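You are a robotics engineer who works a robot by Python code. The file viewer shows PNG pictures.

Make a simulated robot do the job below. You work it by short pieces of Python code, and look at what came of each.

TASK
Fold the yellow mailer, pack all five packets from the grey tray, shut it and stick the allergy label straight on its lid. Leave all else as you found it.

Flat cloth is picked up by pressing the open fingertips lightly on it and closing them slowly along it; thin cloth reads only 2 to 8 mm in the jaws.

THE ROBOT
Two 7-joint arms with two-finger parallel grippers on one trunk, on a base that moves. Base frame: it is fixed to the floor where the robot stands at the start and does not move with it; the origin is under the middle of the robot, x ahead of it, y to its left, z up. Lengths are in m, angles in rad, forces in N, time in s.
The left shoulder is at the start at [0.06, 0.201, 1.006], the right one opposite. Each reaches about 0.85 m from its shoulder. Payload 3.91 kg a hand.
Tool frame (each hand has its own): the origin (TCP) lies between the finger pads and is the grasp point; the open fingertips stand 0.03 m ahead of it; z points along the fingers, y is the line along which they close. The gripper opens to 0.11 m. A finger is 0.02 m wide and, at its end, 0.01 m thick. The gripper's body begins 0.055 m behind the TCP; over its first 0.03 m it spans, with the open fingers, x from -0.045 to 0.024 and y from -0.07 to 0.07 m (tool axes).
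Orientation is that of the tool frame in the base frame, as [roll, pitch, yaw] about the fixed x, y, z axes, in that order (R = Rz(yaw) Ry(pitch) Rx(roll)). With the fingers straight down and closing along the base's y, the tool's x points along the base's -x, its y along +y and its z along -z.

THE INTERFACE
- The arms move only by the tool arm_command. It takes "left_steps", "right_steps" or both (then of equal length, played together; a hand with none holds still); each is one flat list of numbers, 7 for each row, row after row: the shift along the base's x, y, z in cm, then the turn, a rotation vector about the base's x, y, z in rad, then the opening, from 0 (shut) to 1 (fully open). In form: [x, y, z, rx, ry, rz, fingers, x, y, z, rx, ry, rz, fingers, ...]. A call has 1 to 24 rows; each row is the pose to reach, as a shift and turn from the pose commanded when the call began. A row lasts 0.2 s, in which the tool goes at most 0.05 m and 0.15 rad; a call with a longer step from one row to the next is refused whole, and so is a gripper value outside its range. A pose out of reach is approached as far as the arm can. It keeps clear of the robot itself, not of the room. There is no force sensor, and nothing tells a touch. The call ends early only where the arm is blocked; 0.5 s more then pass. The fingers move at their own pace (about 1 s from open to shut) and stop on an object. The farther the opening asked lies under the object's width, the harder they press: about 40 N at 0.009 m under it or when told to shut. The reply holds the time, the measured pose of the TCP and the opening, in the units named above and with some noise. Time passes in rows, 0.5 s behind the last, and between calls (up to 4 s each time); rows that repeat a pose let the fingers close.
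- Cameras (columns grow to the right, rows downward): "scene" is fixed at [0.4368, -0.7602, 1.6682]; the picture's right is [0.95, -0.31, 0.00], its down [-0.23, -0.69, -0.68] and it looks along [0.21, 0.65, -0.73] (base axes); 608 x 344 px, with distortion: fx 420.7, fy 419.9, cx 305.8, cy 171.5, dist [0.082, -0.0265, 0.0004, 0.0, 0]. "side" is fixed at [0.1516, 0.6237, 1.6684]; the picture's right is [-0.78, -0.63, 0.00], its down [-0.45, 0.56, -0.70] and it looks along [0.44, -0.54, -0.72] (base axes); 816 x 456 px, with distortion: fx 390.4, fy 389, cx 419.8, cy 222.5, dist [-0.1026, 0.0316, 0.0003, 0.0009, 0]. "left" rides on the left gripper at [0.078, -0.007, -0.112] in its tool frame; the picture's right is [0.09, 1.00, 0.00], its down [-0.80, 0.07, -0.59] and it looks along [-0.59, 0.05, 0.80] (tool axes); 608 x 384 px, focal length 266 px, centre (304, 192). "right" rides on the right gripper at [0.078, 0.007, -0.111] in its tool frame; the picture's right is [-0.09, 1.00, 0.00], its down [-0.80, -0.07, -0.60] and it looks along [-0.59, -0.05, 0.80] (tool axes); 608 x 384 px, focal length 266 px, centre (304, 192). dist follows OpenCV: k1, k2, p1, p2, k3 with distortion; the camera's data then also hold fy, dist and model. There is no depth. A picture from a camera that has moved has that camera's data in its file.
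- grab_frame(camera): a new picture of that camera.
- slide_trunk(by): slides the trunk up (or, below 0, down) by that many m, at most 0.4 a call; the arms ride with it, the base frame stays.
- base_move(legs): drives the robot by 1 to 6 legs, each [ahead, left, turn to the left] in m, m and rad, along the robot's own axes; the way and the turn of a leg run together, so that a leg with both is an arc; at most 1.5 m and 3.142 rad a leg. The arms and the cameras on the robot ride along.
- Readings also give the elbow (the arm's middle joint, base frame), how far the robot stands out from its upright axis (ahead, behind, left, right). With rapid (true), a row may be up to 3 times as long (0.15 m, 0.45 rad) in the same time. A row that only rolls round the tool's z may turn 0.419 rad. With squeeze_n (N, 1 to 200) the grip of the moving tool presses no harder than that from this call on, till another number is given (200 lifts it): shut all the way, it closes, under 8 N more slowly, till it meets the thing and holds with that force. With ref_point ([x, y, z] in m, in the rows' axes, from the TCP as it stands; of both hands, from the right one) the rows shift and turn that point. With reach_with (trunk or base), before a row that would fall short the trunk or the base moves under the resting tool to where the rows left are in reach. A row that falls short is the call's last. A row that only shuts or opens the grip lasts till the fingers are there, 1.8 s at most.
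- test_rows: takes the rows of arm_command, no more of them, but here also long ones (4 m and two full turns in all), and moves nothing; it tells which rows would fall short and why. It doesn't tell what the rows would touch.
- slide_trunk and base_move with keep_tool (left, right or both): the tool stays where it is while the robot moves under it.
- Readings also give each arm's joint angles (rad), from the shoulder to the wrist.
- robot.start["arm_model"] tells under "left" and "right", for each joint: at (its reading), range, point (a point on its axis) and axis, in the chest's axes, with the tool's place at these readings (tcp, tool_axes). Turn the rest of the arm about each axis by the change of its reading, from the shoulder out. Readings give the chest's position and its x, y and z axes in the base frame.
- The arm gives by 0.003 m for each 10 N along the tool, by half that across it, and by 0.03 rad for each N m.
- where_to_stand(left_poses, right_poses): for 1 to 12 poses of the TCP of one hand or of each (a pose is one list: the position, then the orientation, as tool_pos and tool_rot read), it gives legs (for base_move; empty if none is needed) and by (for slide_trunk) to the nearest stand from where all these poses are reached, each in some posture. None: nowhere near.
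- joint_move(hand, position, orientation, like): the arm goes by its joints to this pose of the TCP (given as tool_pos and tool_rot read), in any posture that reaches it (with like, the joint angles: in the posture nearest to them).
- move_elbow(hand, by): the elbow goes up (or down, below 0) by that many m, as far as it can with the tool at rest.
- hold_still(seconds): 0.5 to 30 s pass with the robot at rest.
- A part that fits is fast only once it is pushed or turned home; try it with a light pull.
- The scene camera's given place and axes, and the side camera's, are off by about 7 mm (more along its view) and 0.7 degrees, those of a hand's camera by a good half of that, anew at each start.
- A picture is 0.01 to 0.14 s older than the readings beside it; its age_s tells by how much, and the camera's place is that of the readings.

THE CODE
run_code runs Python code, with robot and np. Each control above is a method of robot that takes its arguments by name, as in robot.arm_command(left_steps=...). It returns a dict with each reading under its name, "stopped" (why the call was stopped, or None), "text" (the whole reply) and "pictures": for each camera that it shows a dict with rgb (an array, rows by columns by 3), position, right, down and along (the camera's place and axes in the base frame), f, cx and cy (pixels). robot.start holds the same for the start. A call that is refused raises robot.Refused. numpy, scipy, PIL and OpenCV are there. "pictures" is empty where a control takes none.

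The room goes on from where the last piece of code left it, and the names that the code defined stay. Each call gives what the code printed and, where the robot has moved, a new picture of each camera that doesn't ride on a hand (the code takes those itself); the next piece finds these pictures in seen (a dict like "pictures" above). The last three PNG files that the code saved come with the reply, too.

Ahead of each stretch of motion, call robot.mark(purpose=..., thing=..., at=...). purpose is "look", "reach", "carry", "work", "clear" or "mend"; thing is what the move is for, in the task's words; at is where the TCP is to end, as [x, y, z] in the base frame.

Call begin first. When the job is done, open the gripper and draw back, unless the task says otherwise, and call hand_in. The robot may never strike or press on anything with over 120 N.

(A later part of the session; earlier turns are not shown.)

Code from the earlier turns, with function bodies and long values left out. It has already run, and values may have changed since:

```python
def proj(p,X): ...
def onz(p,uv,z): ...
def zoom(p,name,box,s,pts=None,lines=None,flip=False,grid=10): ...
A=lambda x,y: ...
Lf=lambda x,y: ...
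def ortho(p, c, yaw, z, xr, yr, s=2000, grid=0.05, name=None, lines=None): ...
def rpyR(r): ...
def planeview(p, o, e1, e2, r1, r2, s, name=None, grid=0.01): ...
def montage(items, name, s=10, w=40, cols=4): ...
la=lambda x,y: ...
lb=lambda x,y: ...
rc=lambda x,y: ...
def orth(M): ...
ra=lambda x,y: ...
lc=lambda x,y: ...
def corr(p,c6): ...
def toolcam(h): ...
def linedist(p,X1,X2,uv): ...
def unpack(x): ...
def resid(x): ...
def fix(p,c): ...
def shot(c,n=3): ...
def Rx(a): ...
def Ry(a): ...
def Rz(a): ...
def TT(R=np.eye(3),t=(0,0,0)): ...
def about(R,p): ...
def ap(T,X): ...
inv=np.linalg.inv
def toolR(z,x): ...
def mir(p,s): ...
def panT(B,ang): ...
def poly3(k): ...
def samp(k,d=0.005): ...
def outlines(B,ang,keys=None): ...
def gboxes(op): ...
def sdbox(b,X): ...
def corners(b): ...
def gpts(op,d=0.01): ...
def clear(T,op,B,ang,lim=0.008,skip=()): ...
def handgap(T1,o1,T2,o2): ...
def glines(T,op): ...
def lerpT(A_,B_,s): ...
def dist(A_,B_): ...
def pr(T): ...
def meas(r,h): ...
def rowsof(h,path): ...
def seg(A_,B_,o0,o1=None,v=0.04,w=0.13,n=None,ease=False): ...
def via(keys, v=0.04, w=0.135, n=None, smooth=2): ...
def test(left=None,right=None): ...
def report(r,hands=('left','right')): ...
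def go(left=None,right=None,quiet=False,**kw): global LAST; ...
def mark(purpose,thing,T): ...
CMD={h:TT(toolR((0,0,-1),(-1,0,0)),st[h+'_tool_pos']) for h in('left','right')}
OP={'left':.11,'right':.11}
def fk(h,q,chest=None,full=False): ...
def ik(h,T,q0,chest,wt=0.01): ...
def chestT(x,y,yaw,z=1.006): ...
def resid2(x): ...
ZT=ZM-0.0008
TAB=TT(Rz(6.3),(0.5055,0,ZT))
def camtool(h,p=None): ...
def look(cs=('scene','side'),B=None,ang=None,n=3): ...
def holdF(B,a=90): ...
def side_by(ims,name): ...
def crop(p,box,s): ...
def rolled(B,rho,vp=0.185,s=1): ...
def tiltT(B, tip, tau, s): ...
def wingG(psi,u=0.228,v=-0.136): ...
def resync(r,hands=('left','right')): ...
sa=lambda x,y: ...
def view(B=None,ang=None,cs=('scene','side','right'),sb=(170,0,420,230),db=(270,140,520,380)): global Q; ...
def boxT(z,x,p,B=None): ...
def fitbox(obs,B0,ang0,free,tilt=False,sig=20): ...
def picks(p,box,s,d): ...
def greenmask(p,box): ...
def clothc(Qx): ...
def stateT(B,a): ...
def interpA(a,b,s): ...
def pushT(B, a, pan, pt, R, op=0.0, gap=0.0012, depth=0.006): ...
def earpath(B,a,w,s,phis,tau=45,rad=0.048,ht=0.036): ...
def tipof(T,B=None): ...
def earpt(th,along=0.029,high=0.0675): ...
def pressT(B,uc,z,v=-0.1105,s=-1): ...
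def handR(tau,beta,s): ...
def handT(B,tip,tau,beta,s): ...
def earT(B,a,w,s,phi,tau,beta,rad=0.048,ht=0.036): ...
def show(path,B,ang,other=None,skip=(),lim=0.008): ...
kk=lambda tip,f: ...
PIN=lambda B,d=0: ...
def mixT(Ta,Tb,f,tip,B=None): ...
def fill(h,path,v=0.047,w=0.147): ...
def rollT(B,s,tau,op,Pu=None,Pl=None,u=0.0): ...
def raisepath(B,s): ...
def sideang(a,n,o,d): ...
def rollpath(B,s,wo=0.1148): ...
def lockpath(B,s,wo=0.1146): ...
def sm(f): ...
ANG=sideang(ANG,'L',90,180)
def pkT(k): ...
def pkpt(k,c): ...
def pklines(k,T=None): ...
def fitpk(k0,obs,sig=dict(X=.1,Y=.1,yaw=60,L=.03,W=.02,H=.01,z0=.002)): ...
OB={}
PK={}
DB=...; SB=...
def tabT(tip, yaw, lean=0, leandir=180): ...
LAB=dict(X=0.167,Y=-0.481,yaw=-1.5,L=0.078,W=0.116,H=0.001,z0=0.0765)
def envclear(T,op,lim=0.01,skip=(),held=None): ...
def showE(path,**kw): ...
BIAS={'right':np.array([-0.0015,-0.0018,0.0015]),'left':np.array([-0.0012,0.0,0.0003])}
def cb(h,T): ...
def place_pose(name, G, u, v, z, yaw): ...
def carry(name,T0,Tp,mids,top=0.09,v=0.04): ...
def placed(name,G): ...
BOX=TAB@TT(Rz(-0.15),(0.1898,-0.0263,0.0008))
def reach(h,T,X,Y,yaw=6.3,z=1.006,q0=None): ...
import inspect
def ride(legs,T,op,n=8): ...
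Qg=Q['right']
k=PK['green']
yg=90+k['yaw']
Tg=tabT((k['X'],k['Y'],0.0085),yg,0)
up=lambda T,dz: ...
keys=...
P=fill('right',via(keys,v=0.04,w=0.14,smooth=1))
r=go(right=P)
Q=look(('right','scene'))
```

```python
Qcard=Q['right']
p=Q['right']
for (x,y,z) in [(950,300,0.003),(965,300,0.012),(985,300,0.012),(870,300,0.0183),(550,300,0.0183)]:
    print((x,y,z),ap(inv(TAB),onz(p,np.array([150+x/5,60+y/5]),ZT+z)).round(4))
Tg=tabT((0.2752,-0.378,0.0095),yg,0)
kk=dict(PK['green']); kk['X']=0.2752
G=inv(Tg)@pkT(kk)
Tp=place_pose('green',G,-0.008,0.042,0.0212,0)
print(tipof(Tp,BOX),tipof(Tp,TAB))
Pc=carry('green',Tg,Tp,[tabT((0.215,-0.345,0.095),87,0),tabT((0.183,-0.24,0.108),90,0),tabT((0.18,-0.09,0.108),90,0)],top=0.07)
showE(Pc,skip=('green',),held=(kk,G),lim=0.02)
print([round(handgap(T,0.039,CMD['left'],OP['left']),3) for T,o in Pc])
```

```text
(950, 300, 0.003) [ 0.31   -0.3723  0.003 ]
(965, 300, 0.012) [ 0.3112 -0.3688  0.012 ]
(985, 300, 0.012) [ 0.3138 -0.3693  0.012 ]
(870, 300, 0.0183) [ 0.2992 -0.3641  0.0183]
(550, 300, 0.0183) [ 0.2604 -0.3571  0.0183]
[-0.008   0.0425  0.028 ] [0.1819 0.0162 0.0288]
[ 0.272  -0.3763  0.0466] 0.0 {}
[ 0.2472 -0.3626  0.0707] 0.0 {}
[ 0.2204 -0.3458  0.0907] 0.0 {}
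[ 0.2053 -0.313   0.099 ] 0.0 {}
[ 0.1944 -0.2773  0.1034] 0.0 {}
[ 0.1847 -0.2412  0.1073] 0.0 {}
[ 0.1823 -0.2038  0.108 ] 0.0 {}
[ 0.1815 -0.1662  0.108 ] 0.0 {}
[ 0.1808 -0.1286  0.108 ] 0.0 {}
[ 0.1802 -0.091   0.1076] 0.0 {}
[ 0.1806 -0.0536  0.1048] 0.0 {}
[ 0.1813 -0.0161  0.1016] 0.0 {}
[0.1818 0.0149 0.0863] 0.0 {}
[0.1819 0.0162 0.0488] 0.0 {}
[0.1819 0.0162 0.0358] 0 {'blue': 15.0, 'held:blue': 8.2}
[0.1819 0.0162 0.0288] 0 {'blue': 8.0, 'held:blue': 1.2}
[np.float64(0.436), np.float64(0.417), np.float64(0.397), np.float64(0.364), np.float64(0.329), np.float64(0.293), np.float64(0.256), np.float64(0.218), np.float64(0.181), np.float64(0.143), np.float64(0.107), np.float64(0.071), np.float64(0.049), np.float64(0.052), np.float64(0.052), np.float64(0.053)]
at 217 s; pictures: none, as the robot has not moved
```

```python
Tgc=tabT((0.2758,-0.3773,0.0080),yg,0)
mark('reach','green packet',Tg)
r=go(right=[(up(Tgc,0.016),0.05),(up(Tgc,0.005),0.05),(Tgc,0.05),(Tgc,0.0)],squeeze_n=15)
Tm=meas(r,'right'); print(tipof(Tm,TAB))
if 0.034<r['right_opening']<0.042:
    kk=dict(PK['green']); kk['X']=tipof(Tm,TAB)[0]; G=inv(Tm)@pkT(kk)
    Tp=cb('right',place_pose('green',G,-0.008,0.042,0.0214,0))
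    Pc=fill('right',carry('green',Tgc,Tp,[tabT((0.215,-0.345,0.095),87,0),tabT((0.183,-0.24,0.108),90,0),tabT((0.18,-0.09,0.108),90,0)],top=0.07))
    print(test(right=Pc))
    mark('carry','green packet',Tp)
    r=go(right=Pc)
    print(ap(inv(BOX)@meas(r,'right')@G,(0,0,0)))
view(BOX,ANG,('scene','side','right'),sb=SB,db=DB)
```

```text
TEXT: right joints allow a turn about the tool's z of: [1.92, -5.061]
right pos [ 0.8255 -0.3456  0.9051] err mm [ 4.5 -0.8  7.8] deg [-0.04 -1.64 -0.06] open 0.0395 q [-0.13  0.82 -0.26  1.17 -0.18  1.13  1.69]
t 219.7 stopped None chest [0.2058, -0.1687, 1.0064]
[ 0.281  -0.3787  0.0158]
every row is in reach
TEXT: right joints allow a turn about the tool's z of: [1.047, -5.76]
right pos [0.6852 0.0363 0.9239] err mm [-0.1 -0.8  0.8] deg [-0.18  0.04 -0.06] open 0.0393 q [-0.77  1.11 -0.13  0.98 -0.18  1.26  2.34]
t 224.2 stopped None chest [0.2056, -0.1689, 1.0064]
[-0.0065  0.0427  0.0207]
at 224 s; pictures: scene, side, a.png, b.png, c.png
```

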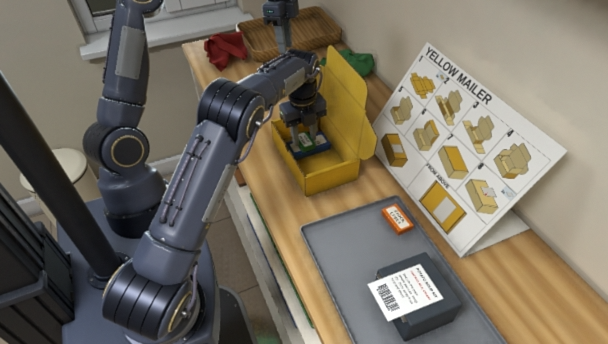

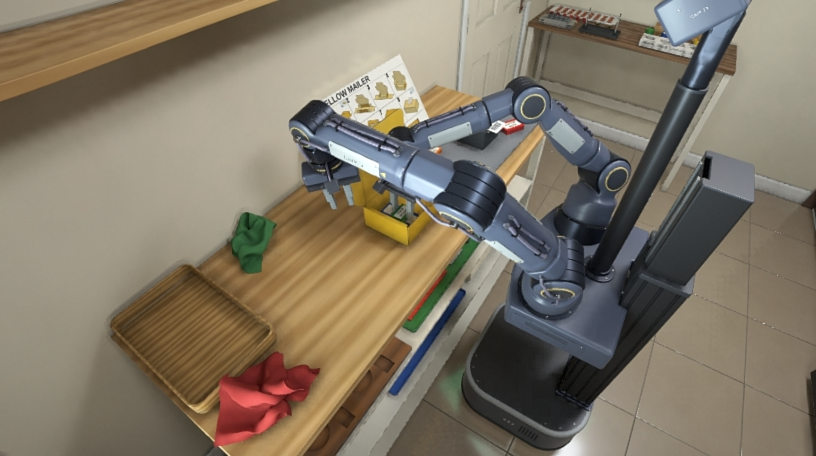

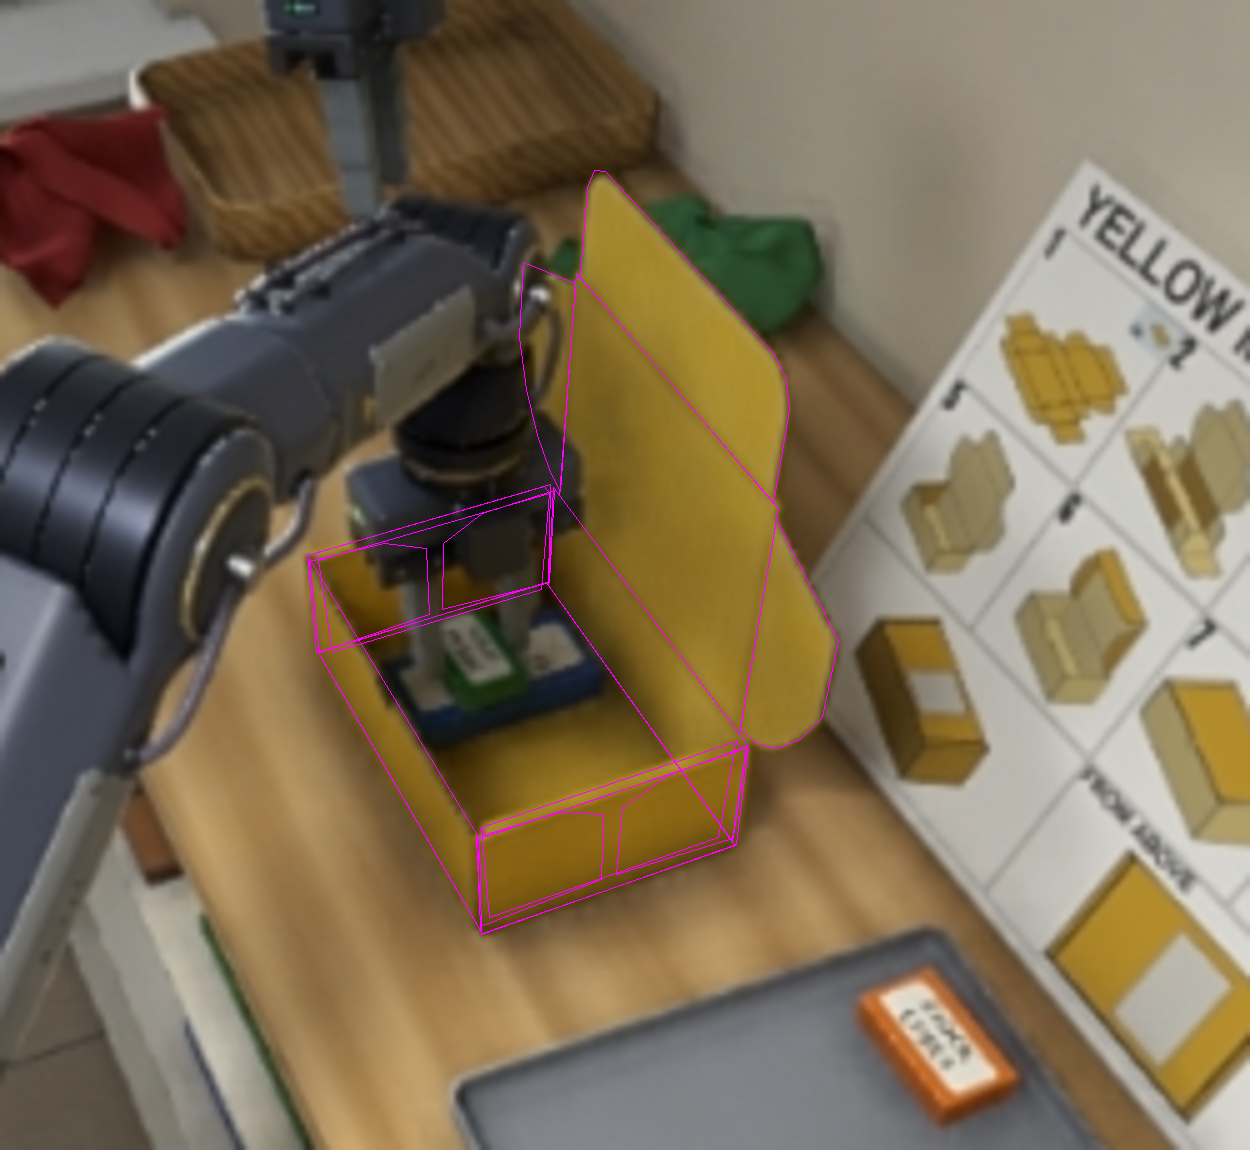

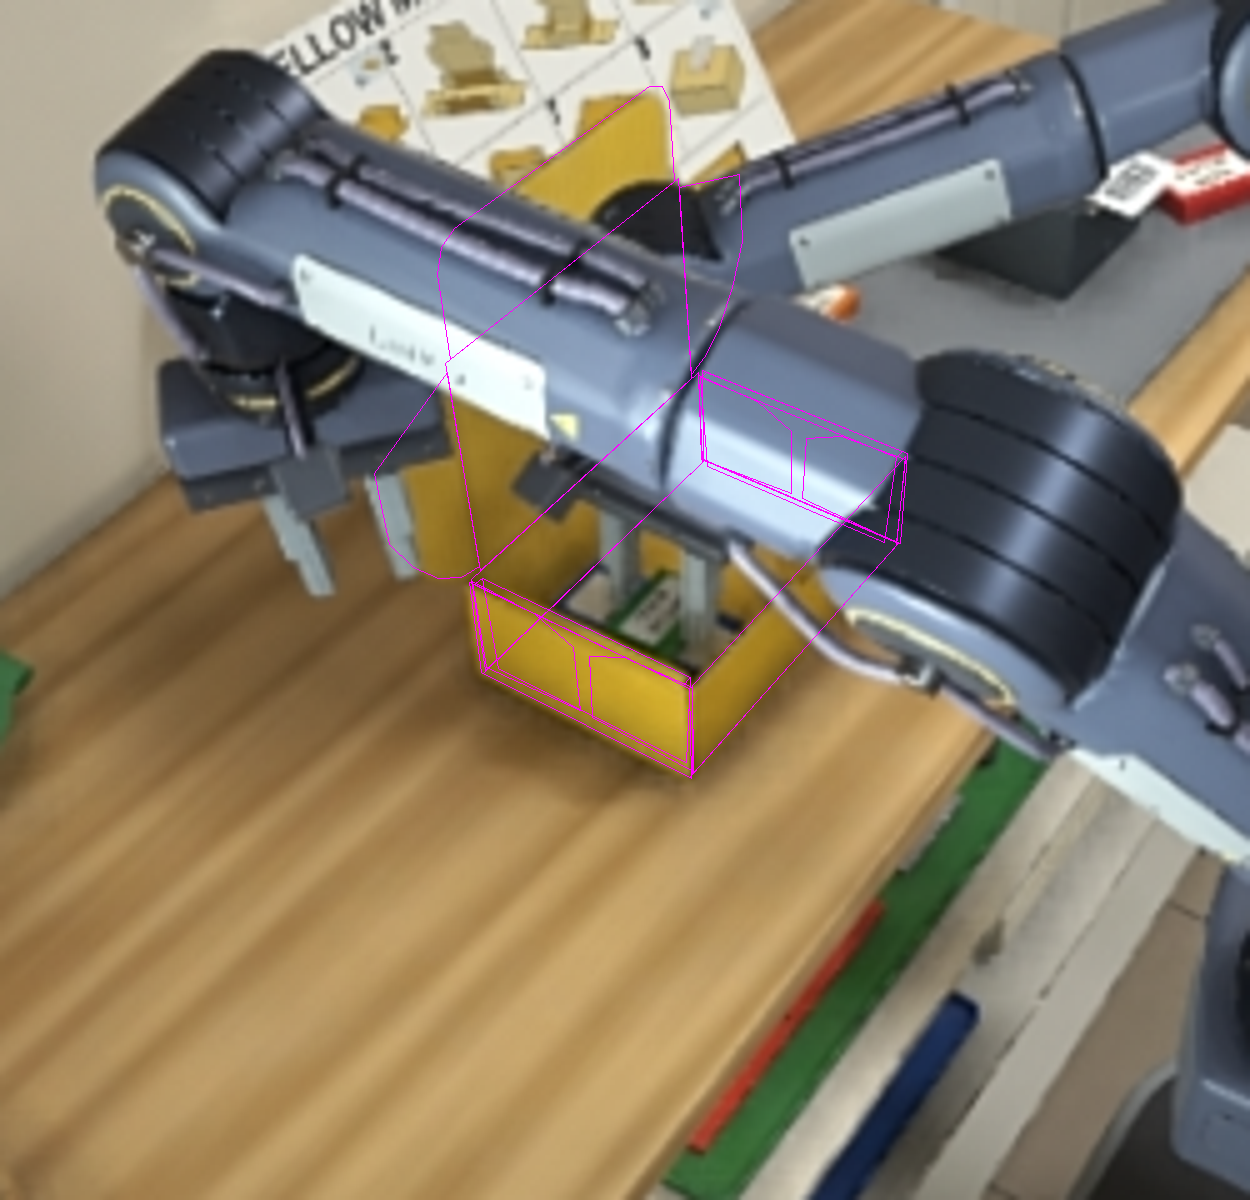

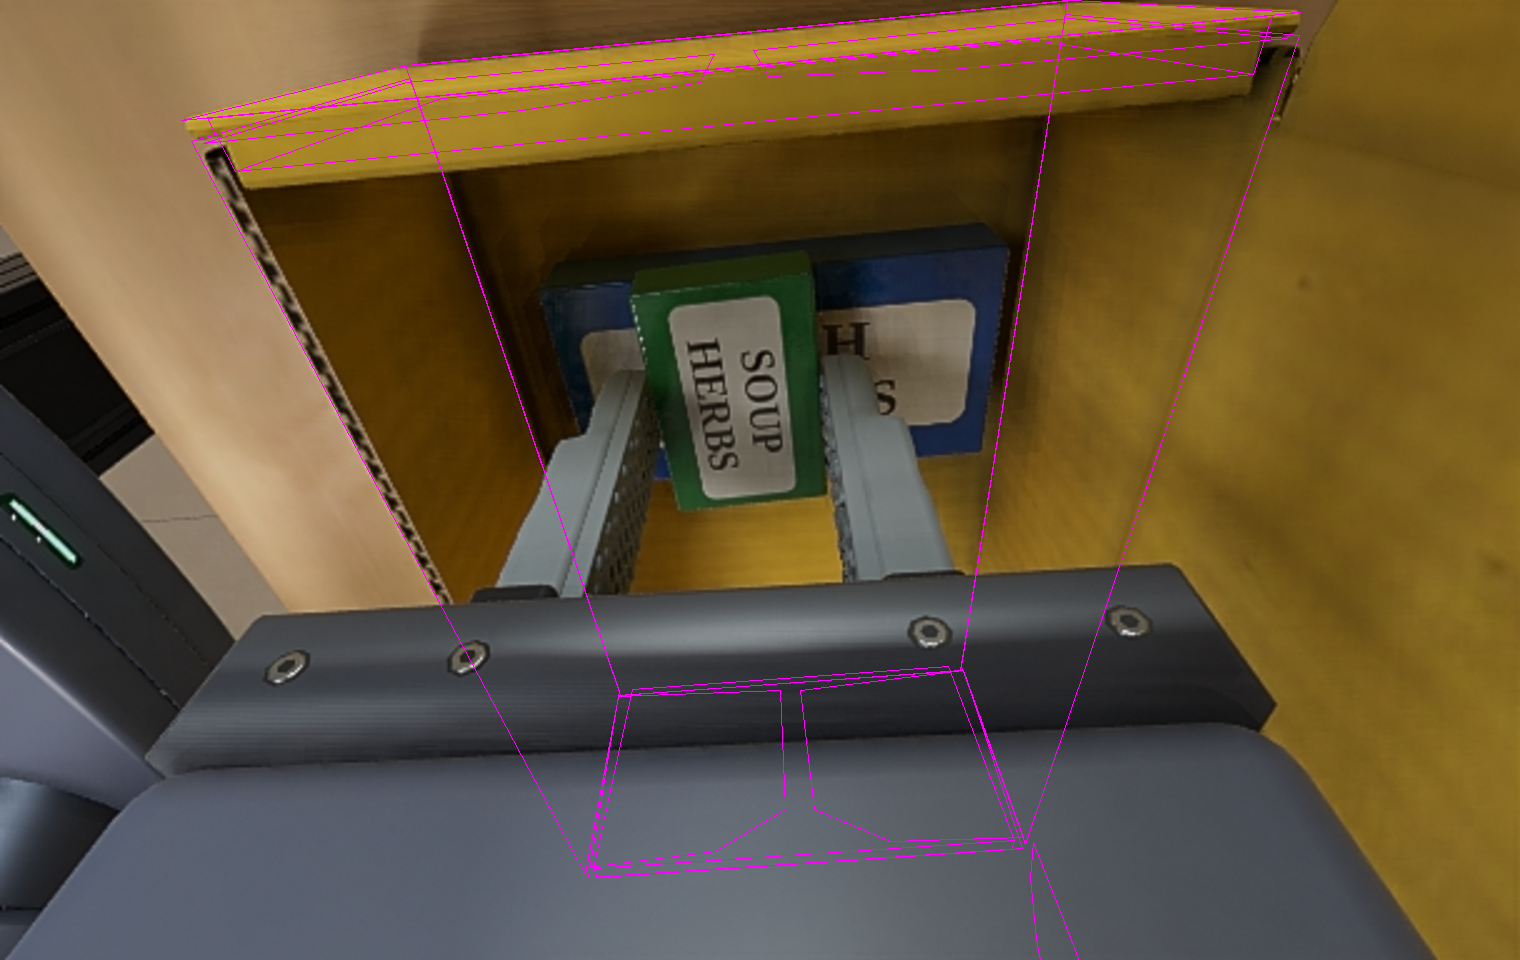

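```python
placed('green',G); PK['green']['z0']=0.0208
ob=picks(Qcard,(150,60,450,300),5,{(-1,-1,1):(468,115),(1,-1,1):(812,42)})+picks(Qg,(130,135,310,210),8,{(-1,1,1):(1250,158),(1,1,1):(1292,428),(-1,1,0):(1258,90)})
k=fitpk(PK['orange'],ob+OB['orange']); PK['orange']=k
for (x,y,z) in [(785,430,0.003),(793,430,0.016),(802,430,0.016),(700,492,0.003),(700,503,0.016)]:
    print((x,y,z),ap(inv(TAB),onz(Qg,np.array([x/2.5,y/2.5]),ZT+z)).round(4))
To=tabT((k['X'],k['Y'],0.0105),180+k['yaw'],15)
T0=CMD['right']
keys=[(T0,0.052),(up(T0,0.035),0.052),(tabT((0.178,-0.005,0.10),105,2),0.06),(tabT((0.178,-0.13,0.11),145,8),0.075),(tabT((0.21,-0.25,0.095),175,14),0.085),(tabT((0.262,-0.294,0.055),180,15),0.085),(cb('right',up(To,0.012)),0.085)]
P=fill('right',[(T0,0.052)]+via(keys,v=0.042,w=0.14,smooth=1)+[(cb('right',To),0.085)])
showE(P,lim=0.015); print(len(P)); print([round(handgap(T,o,CMD['left'],OP['left']),3) for T,o in P[:6]])
Go=inv(To)@pkT(k)
Tp=place_pose('orange',Go,0.040,0.042,0.0214,0)
Pc=carry('orange',To,Tp,[tabT((0.225,-0.27,0.09),180,15),tabT((0.205,-0.19,0.108),180,15),tabT((0.205,-0.06,0.108),180,15)],top=0.07)
for T,o in Pc: print(tipof(T,TAB),envclear(T,0.069,skip=('orange',),held=(k,Go),lim=0.015))
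print(envclear(Tp,0.083,skip=('orange',),held=(k,Go),lim=0.015))
```

```text
green {'X': 0.1834, 'Y': 0.0165, 'yaw': -0.2074, 'L': 0.0597, 'W': 0.039, 'H': 0.0155, 'z0': 0.0215}
{'X': 0.2775, 'Y': -0.2977, 'yaw': 0.5169, 'L': 0.0699, 'W': 0.0394, 'H': 0.0168, 'z0': 0.0048} res [1.  1.7 1.8 2.  2.  0.6 0.3 0.9 0.6 1.3 1.  1.3 0.8 0.6 0.7 0.4 0.5 1.2 1.5 0.6 1.9 2.2]
(785, 430, 0.003) [ 0.2888 -0.2387  0.003 ]
(793, 430, 0.016) [ 0.2808 -0.2353  0.016 ]
(802, 430, 0.016) [ 0.2811 -0.2317  0.016 ]
(700, 492, 0.003) [ 0.3188 -0.2789  0.003 ]
(700, 503, 0.016) [ 0.3149 -0.2773  0.016 ]
[0.1836 0.0171 0.0338] 0.052 {'blue': 12.0, 'green': 6.3}
[0.1828 0.0138 0.0719] 0.053 {}
[0.18   0.0029 0.0888] 0.057 {}
[ 0.1781 -0.0119  0.0999] 0.061 {}
[ 0.178  -0.0348  0.1023] 0.064 {}
[ 0.178  -0.058   0.1042] 0.066 {}
[ 0.178  -0.0812  0.106 ] 0.069 {}
[ 0.178  -0.1043  0.1079] 0.072 {}
[ 0.1787 -0.128   0.1093] 0.075 {}
[ 0.1849 -0.1562  0.1067] 0.077 {}
[ 0.1928 -0.1857  0.103 ] 0.08 {}
[ 0.2007 -0.2151  0.0994] 0.082 {}
[ 0.2103 -0.2453  0.0942] 0.084 {}
[ 0.2342 -0.2705  0.0763] 0.085 {}
[ 0.2598 -0.2907  0.0544] 0.085 {}
[ 0.2792 -0.2961  0.021 ] 0.085 {'orange': 5.9}
[ 0.2792 -0.2961  0.009 ] 0.085 {'orange': 5.9, 'table': 6.3}
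17
[np.float64(0.051), np.float64(0.054), np.float64(0.056), np.float64(0.068), np.float64(0.095), np.float64(0.125)]
[ 0.2745 -0.2961  0.0469] {}
[ 0.2503 -0.2833  0.071 ] {}
[ 0.2257 -0.2641  0.0897] {}
[ 0.215  -0.2302  0.099 ] {}
[ 0.207  -0.1949  0.1062] {}
[ 0.205  -0.1582  0.108 ] {}
[ 0.205  -0.1213  0.108 ] {}
[ 0.205  -0.0844  0.108 ] {}
[ 0.2093 -0.0479  0.1063] {}
[ 0.2205 -0.0131  0.1017] {}
[0.2296 0.0146 0.0847] {'held:lid': 14.3}
[0.2299 0.0156 0.0479] {'held:back': 12.9, 'held:green': 9.4}
[0.2299 0.0156 0.0349] {'held:back': 12.6, 'blue': 12.7, 'held:blue': 8.4, 'held:green': 7.3}
[0.2299 0.0156 0.0279] {'held:back': 12.4, 'blue': 7.0, 'held:blue': 1.4, 'green': 14.7, 'held:green': 7.3}
{'held:back': 12.4, 'blue': 13.2, 'held:blue': 1.4, 'held:green': 7.3, 'fin+:earBL': 12.9, 'fin+:spL': 9.4, 'tip+:inL': 13.9, 'fin+:inL': 9.4}
at 224 s; pictures: none, as the robot has not moved
```

```python
print(test(right=P+[(cb('right',To),0.0)]))
mark('clear','green packet',P[2][0])
robot_rows=P
mark('reach','orange packet',To)
r=go(right=P+[(cb('right',To),0.0)])
Tm=meas(r,'right'); print(tipof(Tm,TAB))
Q=look(('right',)); zoom(Q['right'],'a.png',(0,0,608,384),2.5,lines=pklines(PK['orange']))
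```

```text
every row is in reach
TEXT: right joints allow a turn about the tool's z of: [3.491, -3.665]
right pos [ 0.8094 -0.2653  0.8982] err mm [ 1.6 -0.8  0.9] deg [-0.   -0.07 -0.16] open 0.0695 q [-0.11  0.73  0.04  1.46 -0.57  0.81  0.46]
t 230.5 stopped None chest [0.204, -0.1693, 1.0052]
[ 0.2808 -0.2971  0.0099]
at 231 s; pictures: scene, side, a.png
```

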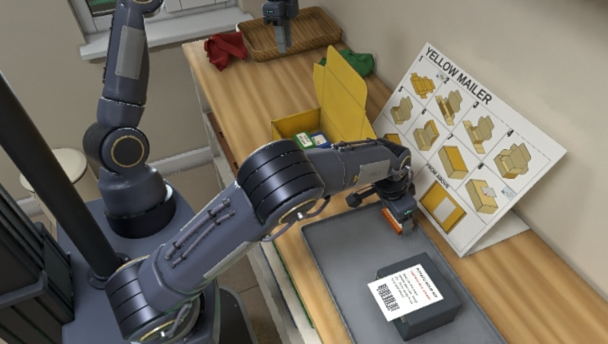

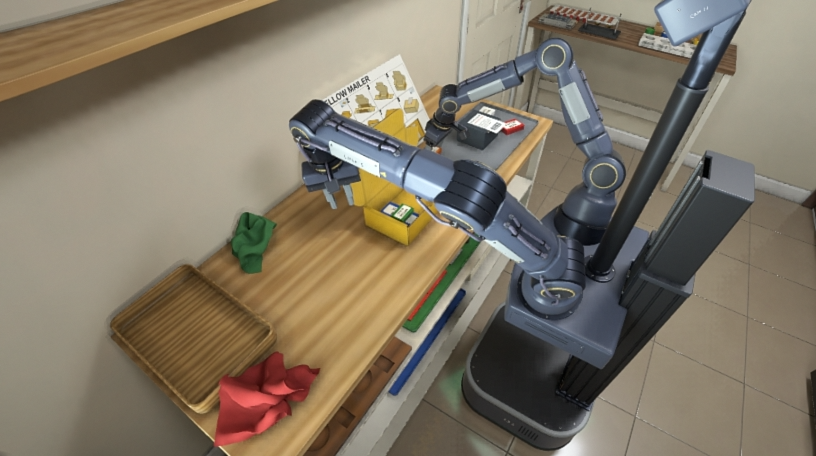

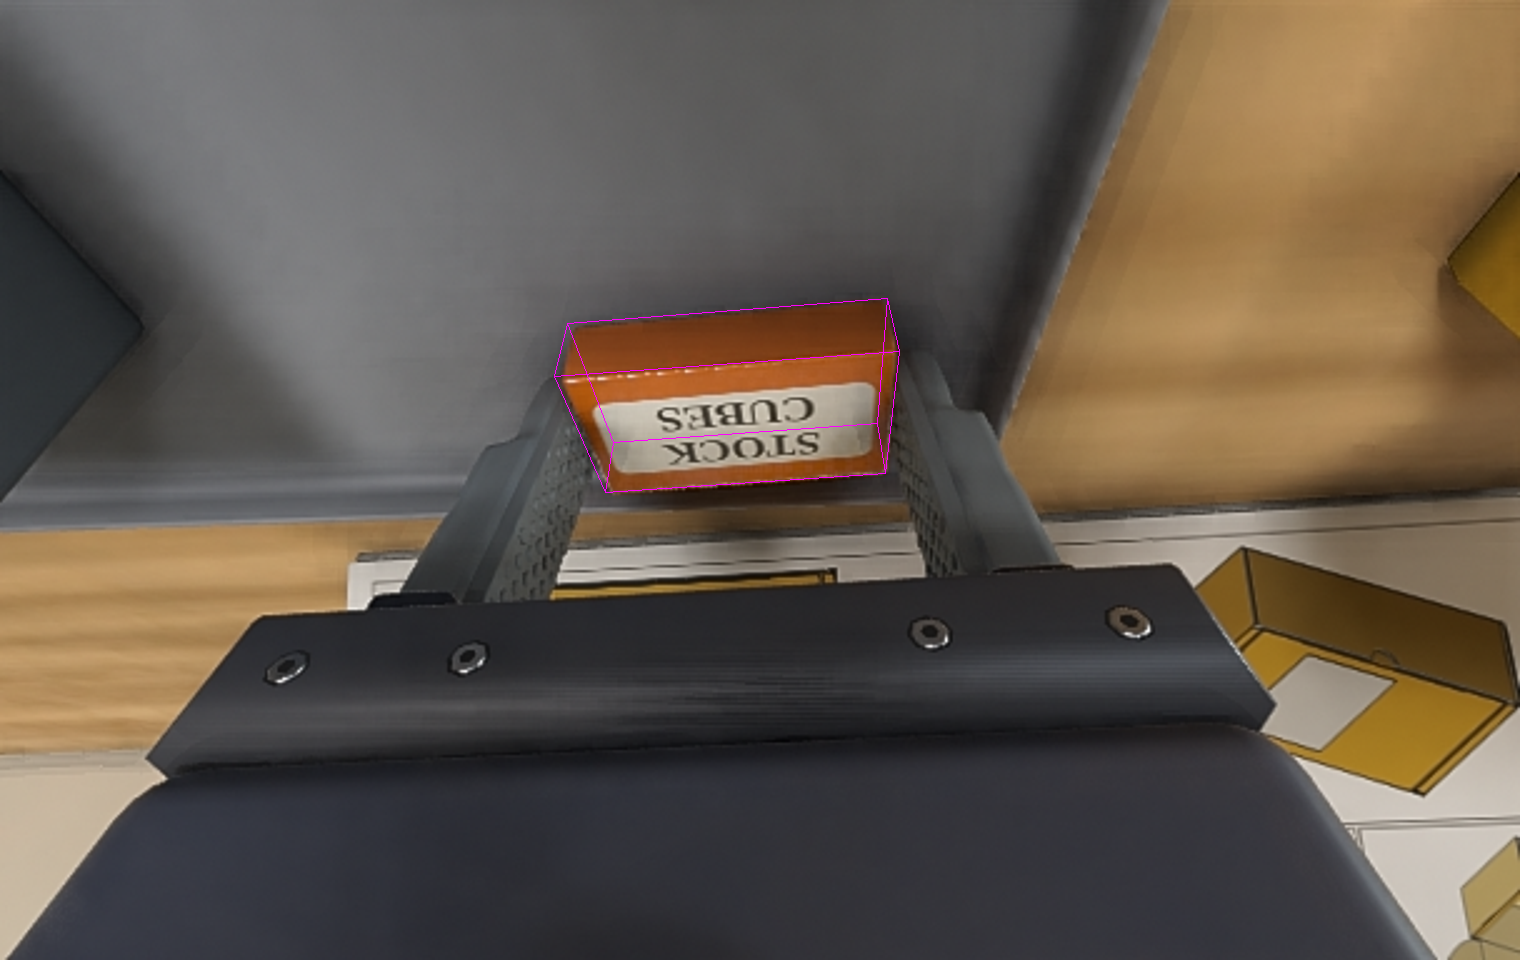

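```python
BIAS['right']=np.array([0.0005,-0.0008,0.001])
k=PK['orange']; Go=inv(Tm)@pkT(k)
Tp=cb('right',place_pose('orange',Go,0.0385,0.042,0.0220,0))
Pc=fill('right',carry('orange',CMD['right'],Tp,[tabT((0.225,-0.27,0.09),180,15),tabT((0.205,-0.19,0.108),180,15),tabT((0.205,-0.06,0.108),180,15)],top=0.07))
print(test(right=Pc))
mark('carry','orange packet',Tp)
r=go(right=Pc)
print(ap(inv(BOX)@meas(r,'right')@Go,(0,0,0)))
view(BOX,ANG,('scene','side','right'),sb=SB,db=DB)
```

```text
every row is in reach
TEXT: right joints allow a turn about the tool's z of: [2.618, -4.189]
right pos [0.7261 0.0424 0.9171] err mm [0.4 0.8 1.9] deg [ 0.16  0.13 -0.03] open 0.0695 q [-0.67  1.11  0.09  1.03 -0.59  1.1   0.97]
t 233.8 stopped None chest [0.204, -0.1675, 1.006]
[0.0385 0.0437 0.0229]
at 234 s; pictures: scene, side, a.png, b.png, c.png
```

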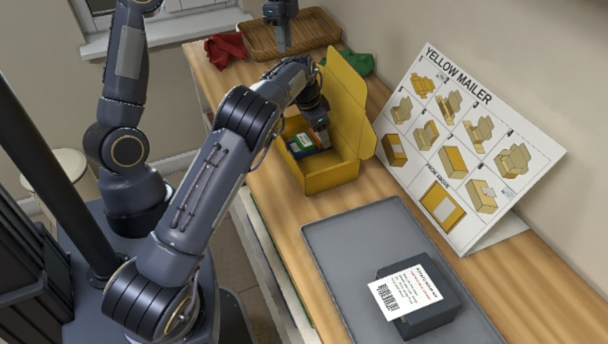

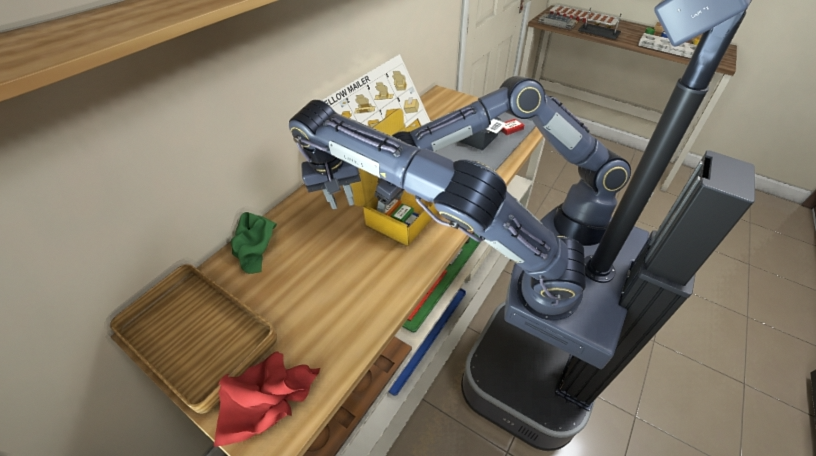

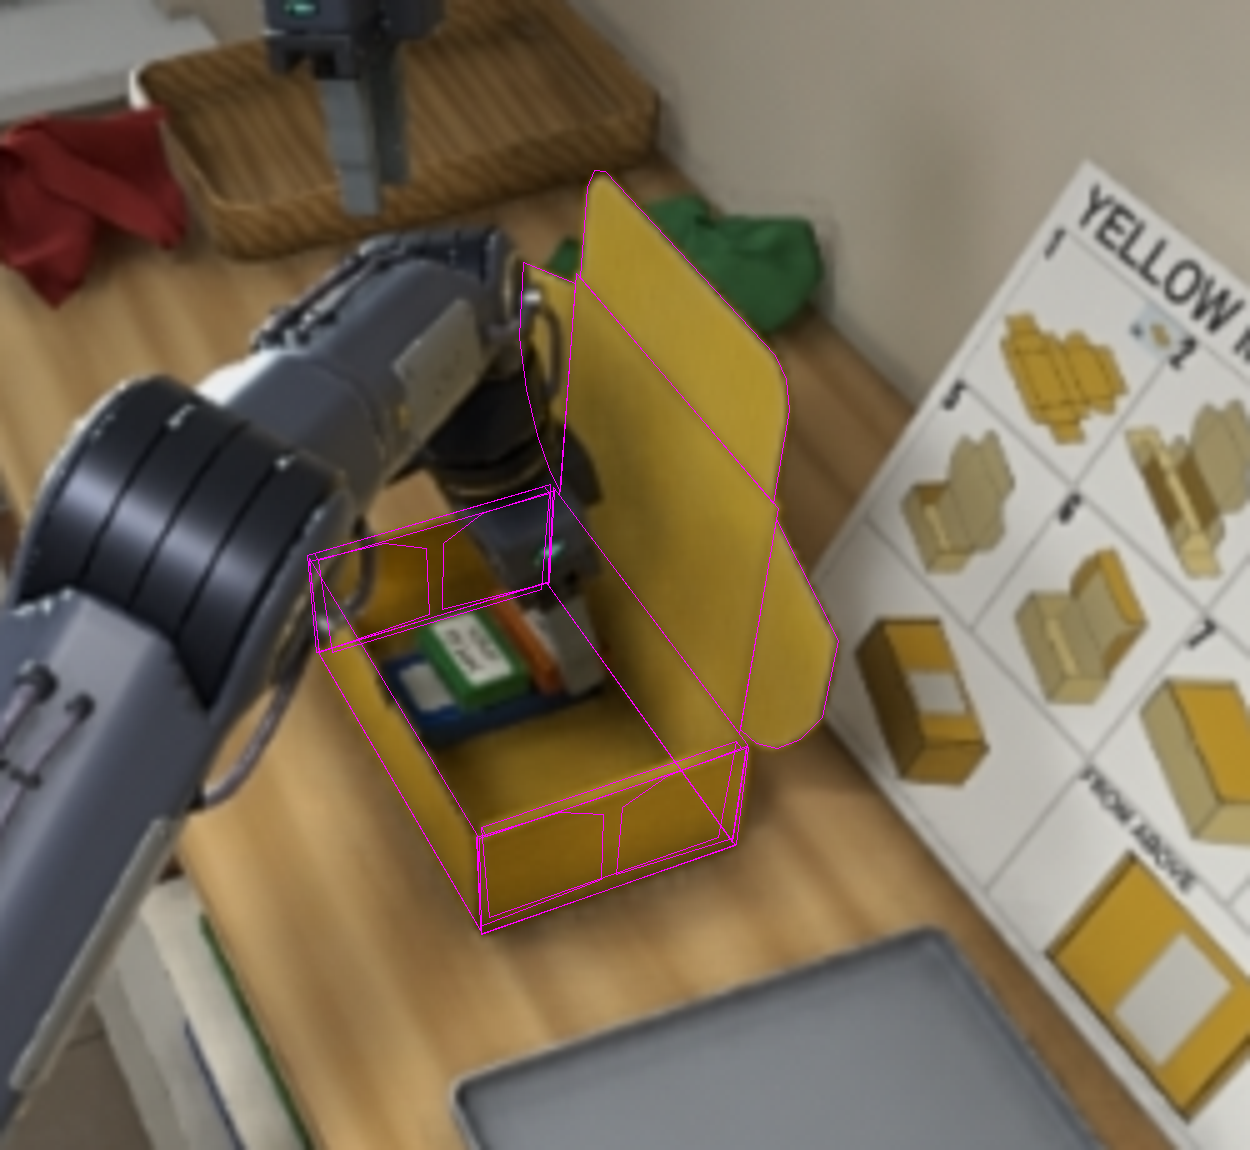

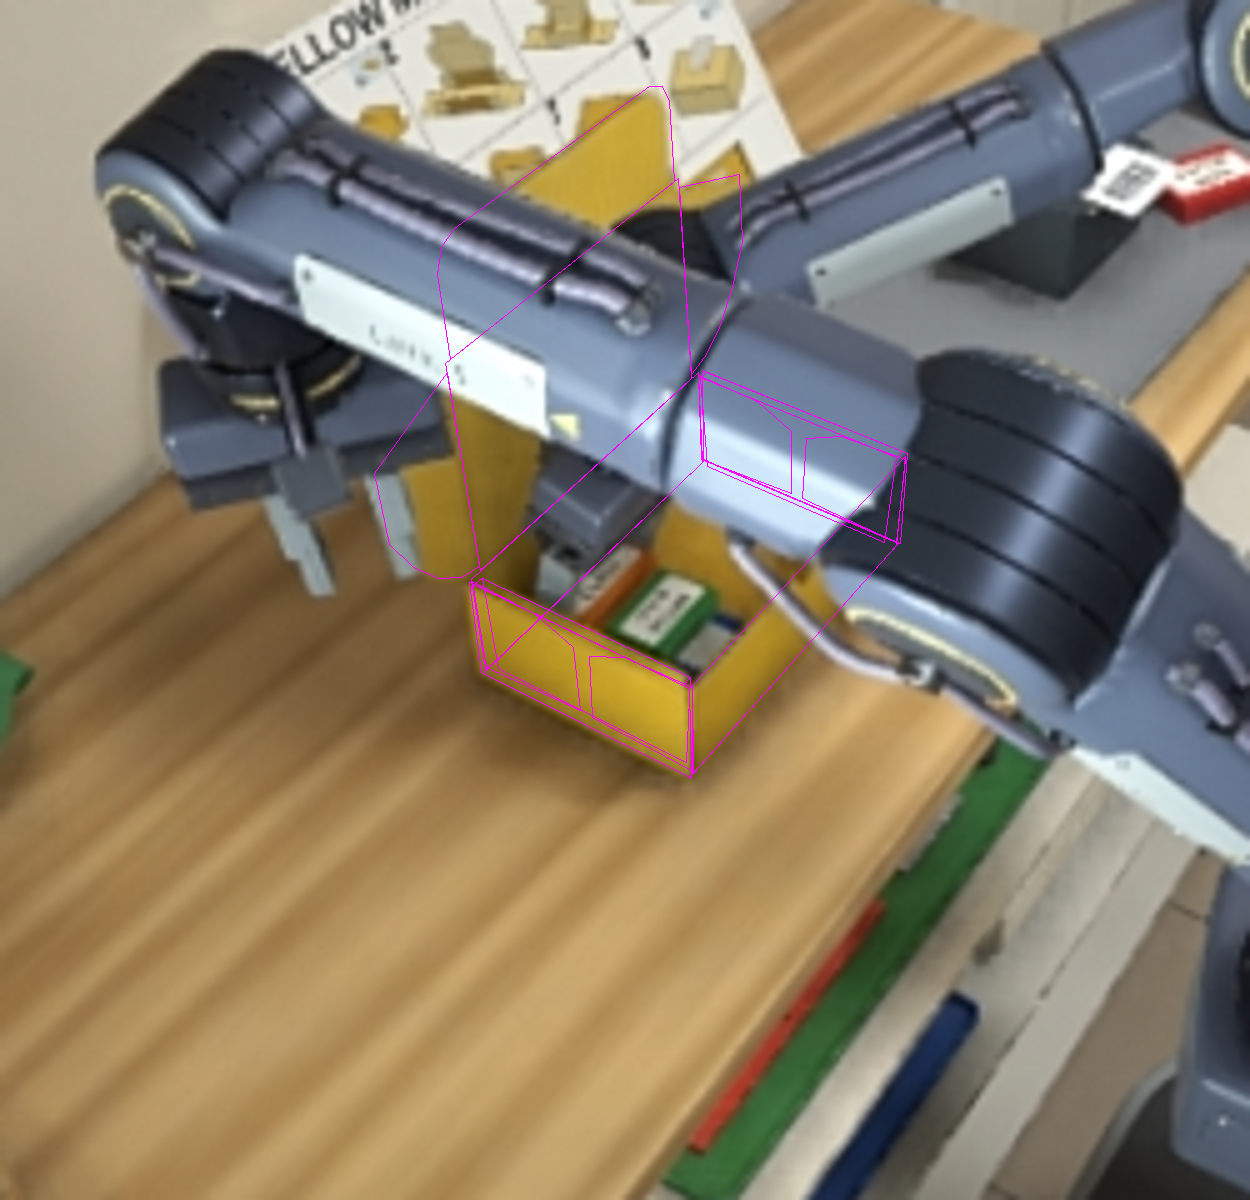

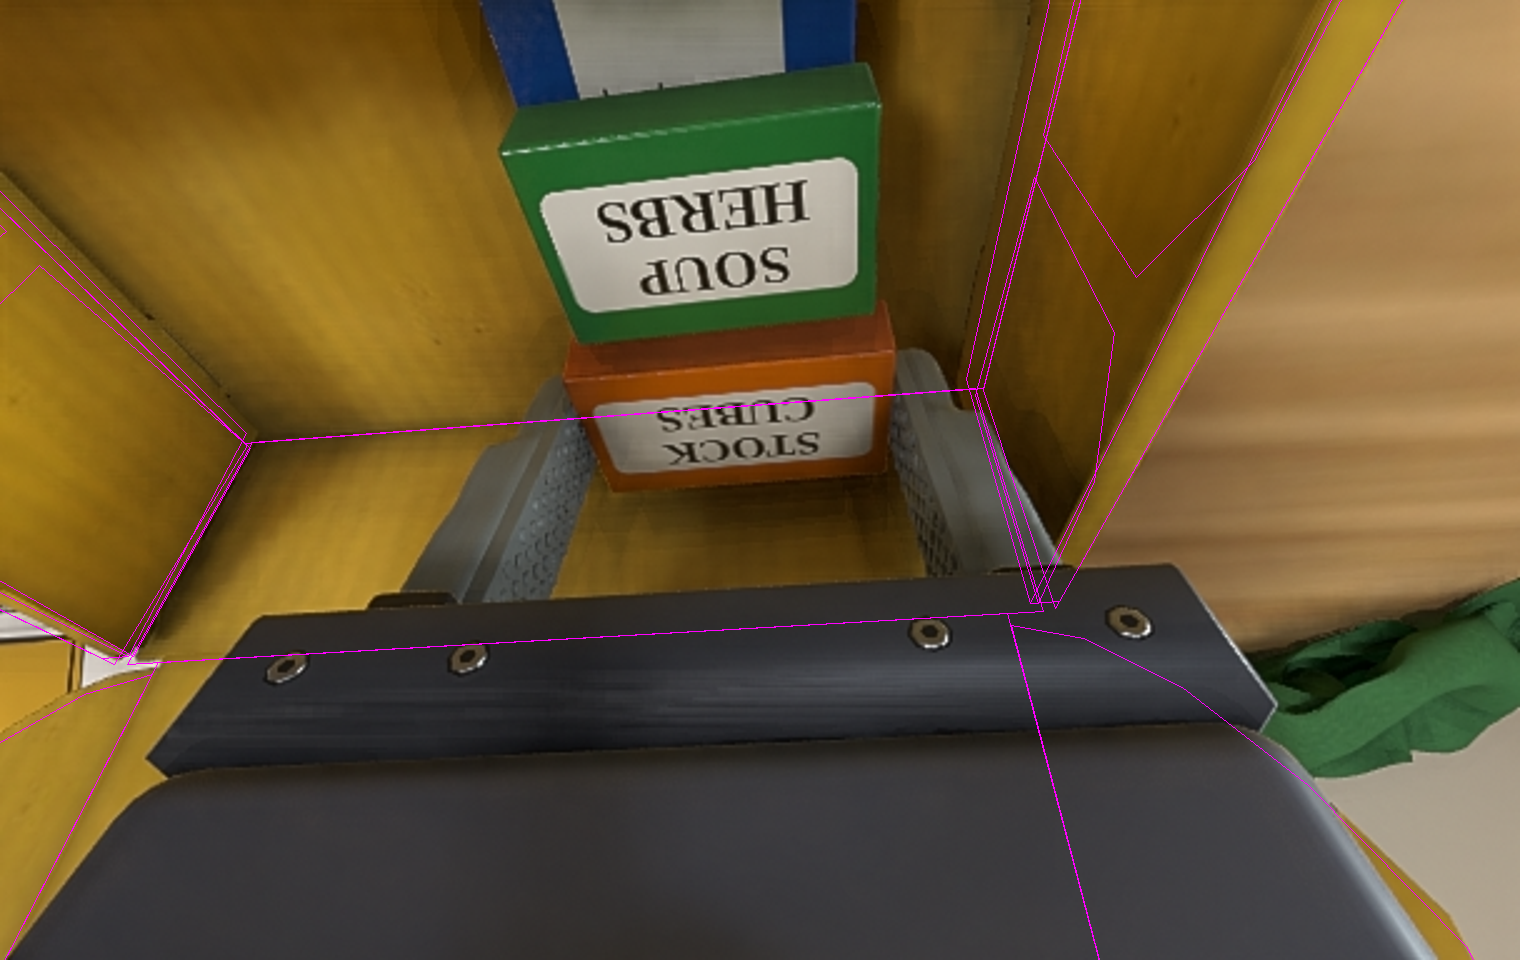

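```python
placed('orange',Go); PK['orange']['z0']=0.0208
T0=CMD['right']
bk=lambda T,d: T@TT(t=(0,0,-d))
keys=[(T0,0.08),(bk(T0,0.035),0.08),(tabT((0.205,-0.005,0.10),180,14),0.08),(tabT((0.18,-0.15,0.118),188,9),0.08),(tabT((0.15,-0.36,0.13),205,3),0.08),(tabT((0.14,-0.47,0.13),215,0),0.08)]
P=fill('right',[(T0,0.08)]+via(keys,v=0.044,w=0.14,smooth=1))
showE(P,lim=0.015); print(len(P),test(right=P))
mark('reach','red packet',tabT((0.12,-0.612,0.0095),243,0))
r=go(right=P)
Q=look(('right','scene','side')); Ql1=Q
zoom(Q['right'],'a.png',(0,0,608,384),2.5,lines=pklines(PK['red'])+pklines(PK['white'])+pklines(LAB))
zoom(Q['scene'],'b.png',SB,5)
```

```text
orange {'X': 0.2284, 'Y': 0.0173, 'yaw': -0.1805, 'L': 0.0699, 'W': 0.0394, 'H': 0.0168, 'z0': 0.0237}
[0.2313 0.017  0.0269] 0.08 {'blue': 11.0, 'orange': 4.7, 'fin+:earBL': 12.9, 'fin+:spL': 9.4, 'tip+:inL': 13.9, 'fin+:inL': 9.4}
[0.2191 0.0124 0.0668] 0.08 {}
[ 0.205  -0.0111  0.0979] 0.08 {}
[ 0.1969 -0.0517  0.1058] 0.08 {}
[ 0.1898 -0.0931  0.1109] 0.08 {}
[ 0.1827 -0.1346  0.116 ] 0.08 {}
[ 0.1762 -0.1763  0.1195] 0.08 {}
[ 0.1703 -0.2181  0.1219] 0.08 {}
[ 0.1643 -0.2599  0.1242] 0.08 {}
[ 0.1583 -0.3018  0.1266] 0.08 {}
[ 0.1524 -0.3437  0.129 ] 0.08 {}
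[ 0.1477 -0.3857  0.13  ] 0.08 {}
[ 0.1438 -0.4278  0.13  ] 0.08 {}
[ 0.14 -0.47  0.13] 0.08 {}
14 every row is in reach
TEXT: right joints allow a turn about the tool's z of: [3.84, -2.443]
right pos [ 0.6961 -0.4524  1.0194] err mm [-0.1 -0.6  0.1] deg [0.28 0.17 0.16] open 0.0803 q [ 0.21  0.29  0.1   1.51 -0.38  1.32 -0.64]
t 237.5 stopped None chest [0.2044, -0.1704, 1.0062]
at 238 s; pictures: scene, side, a.png, b.png
```

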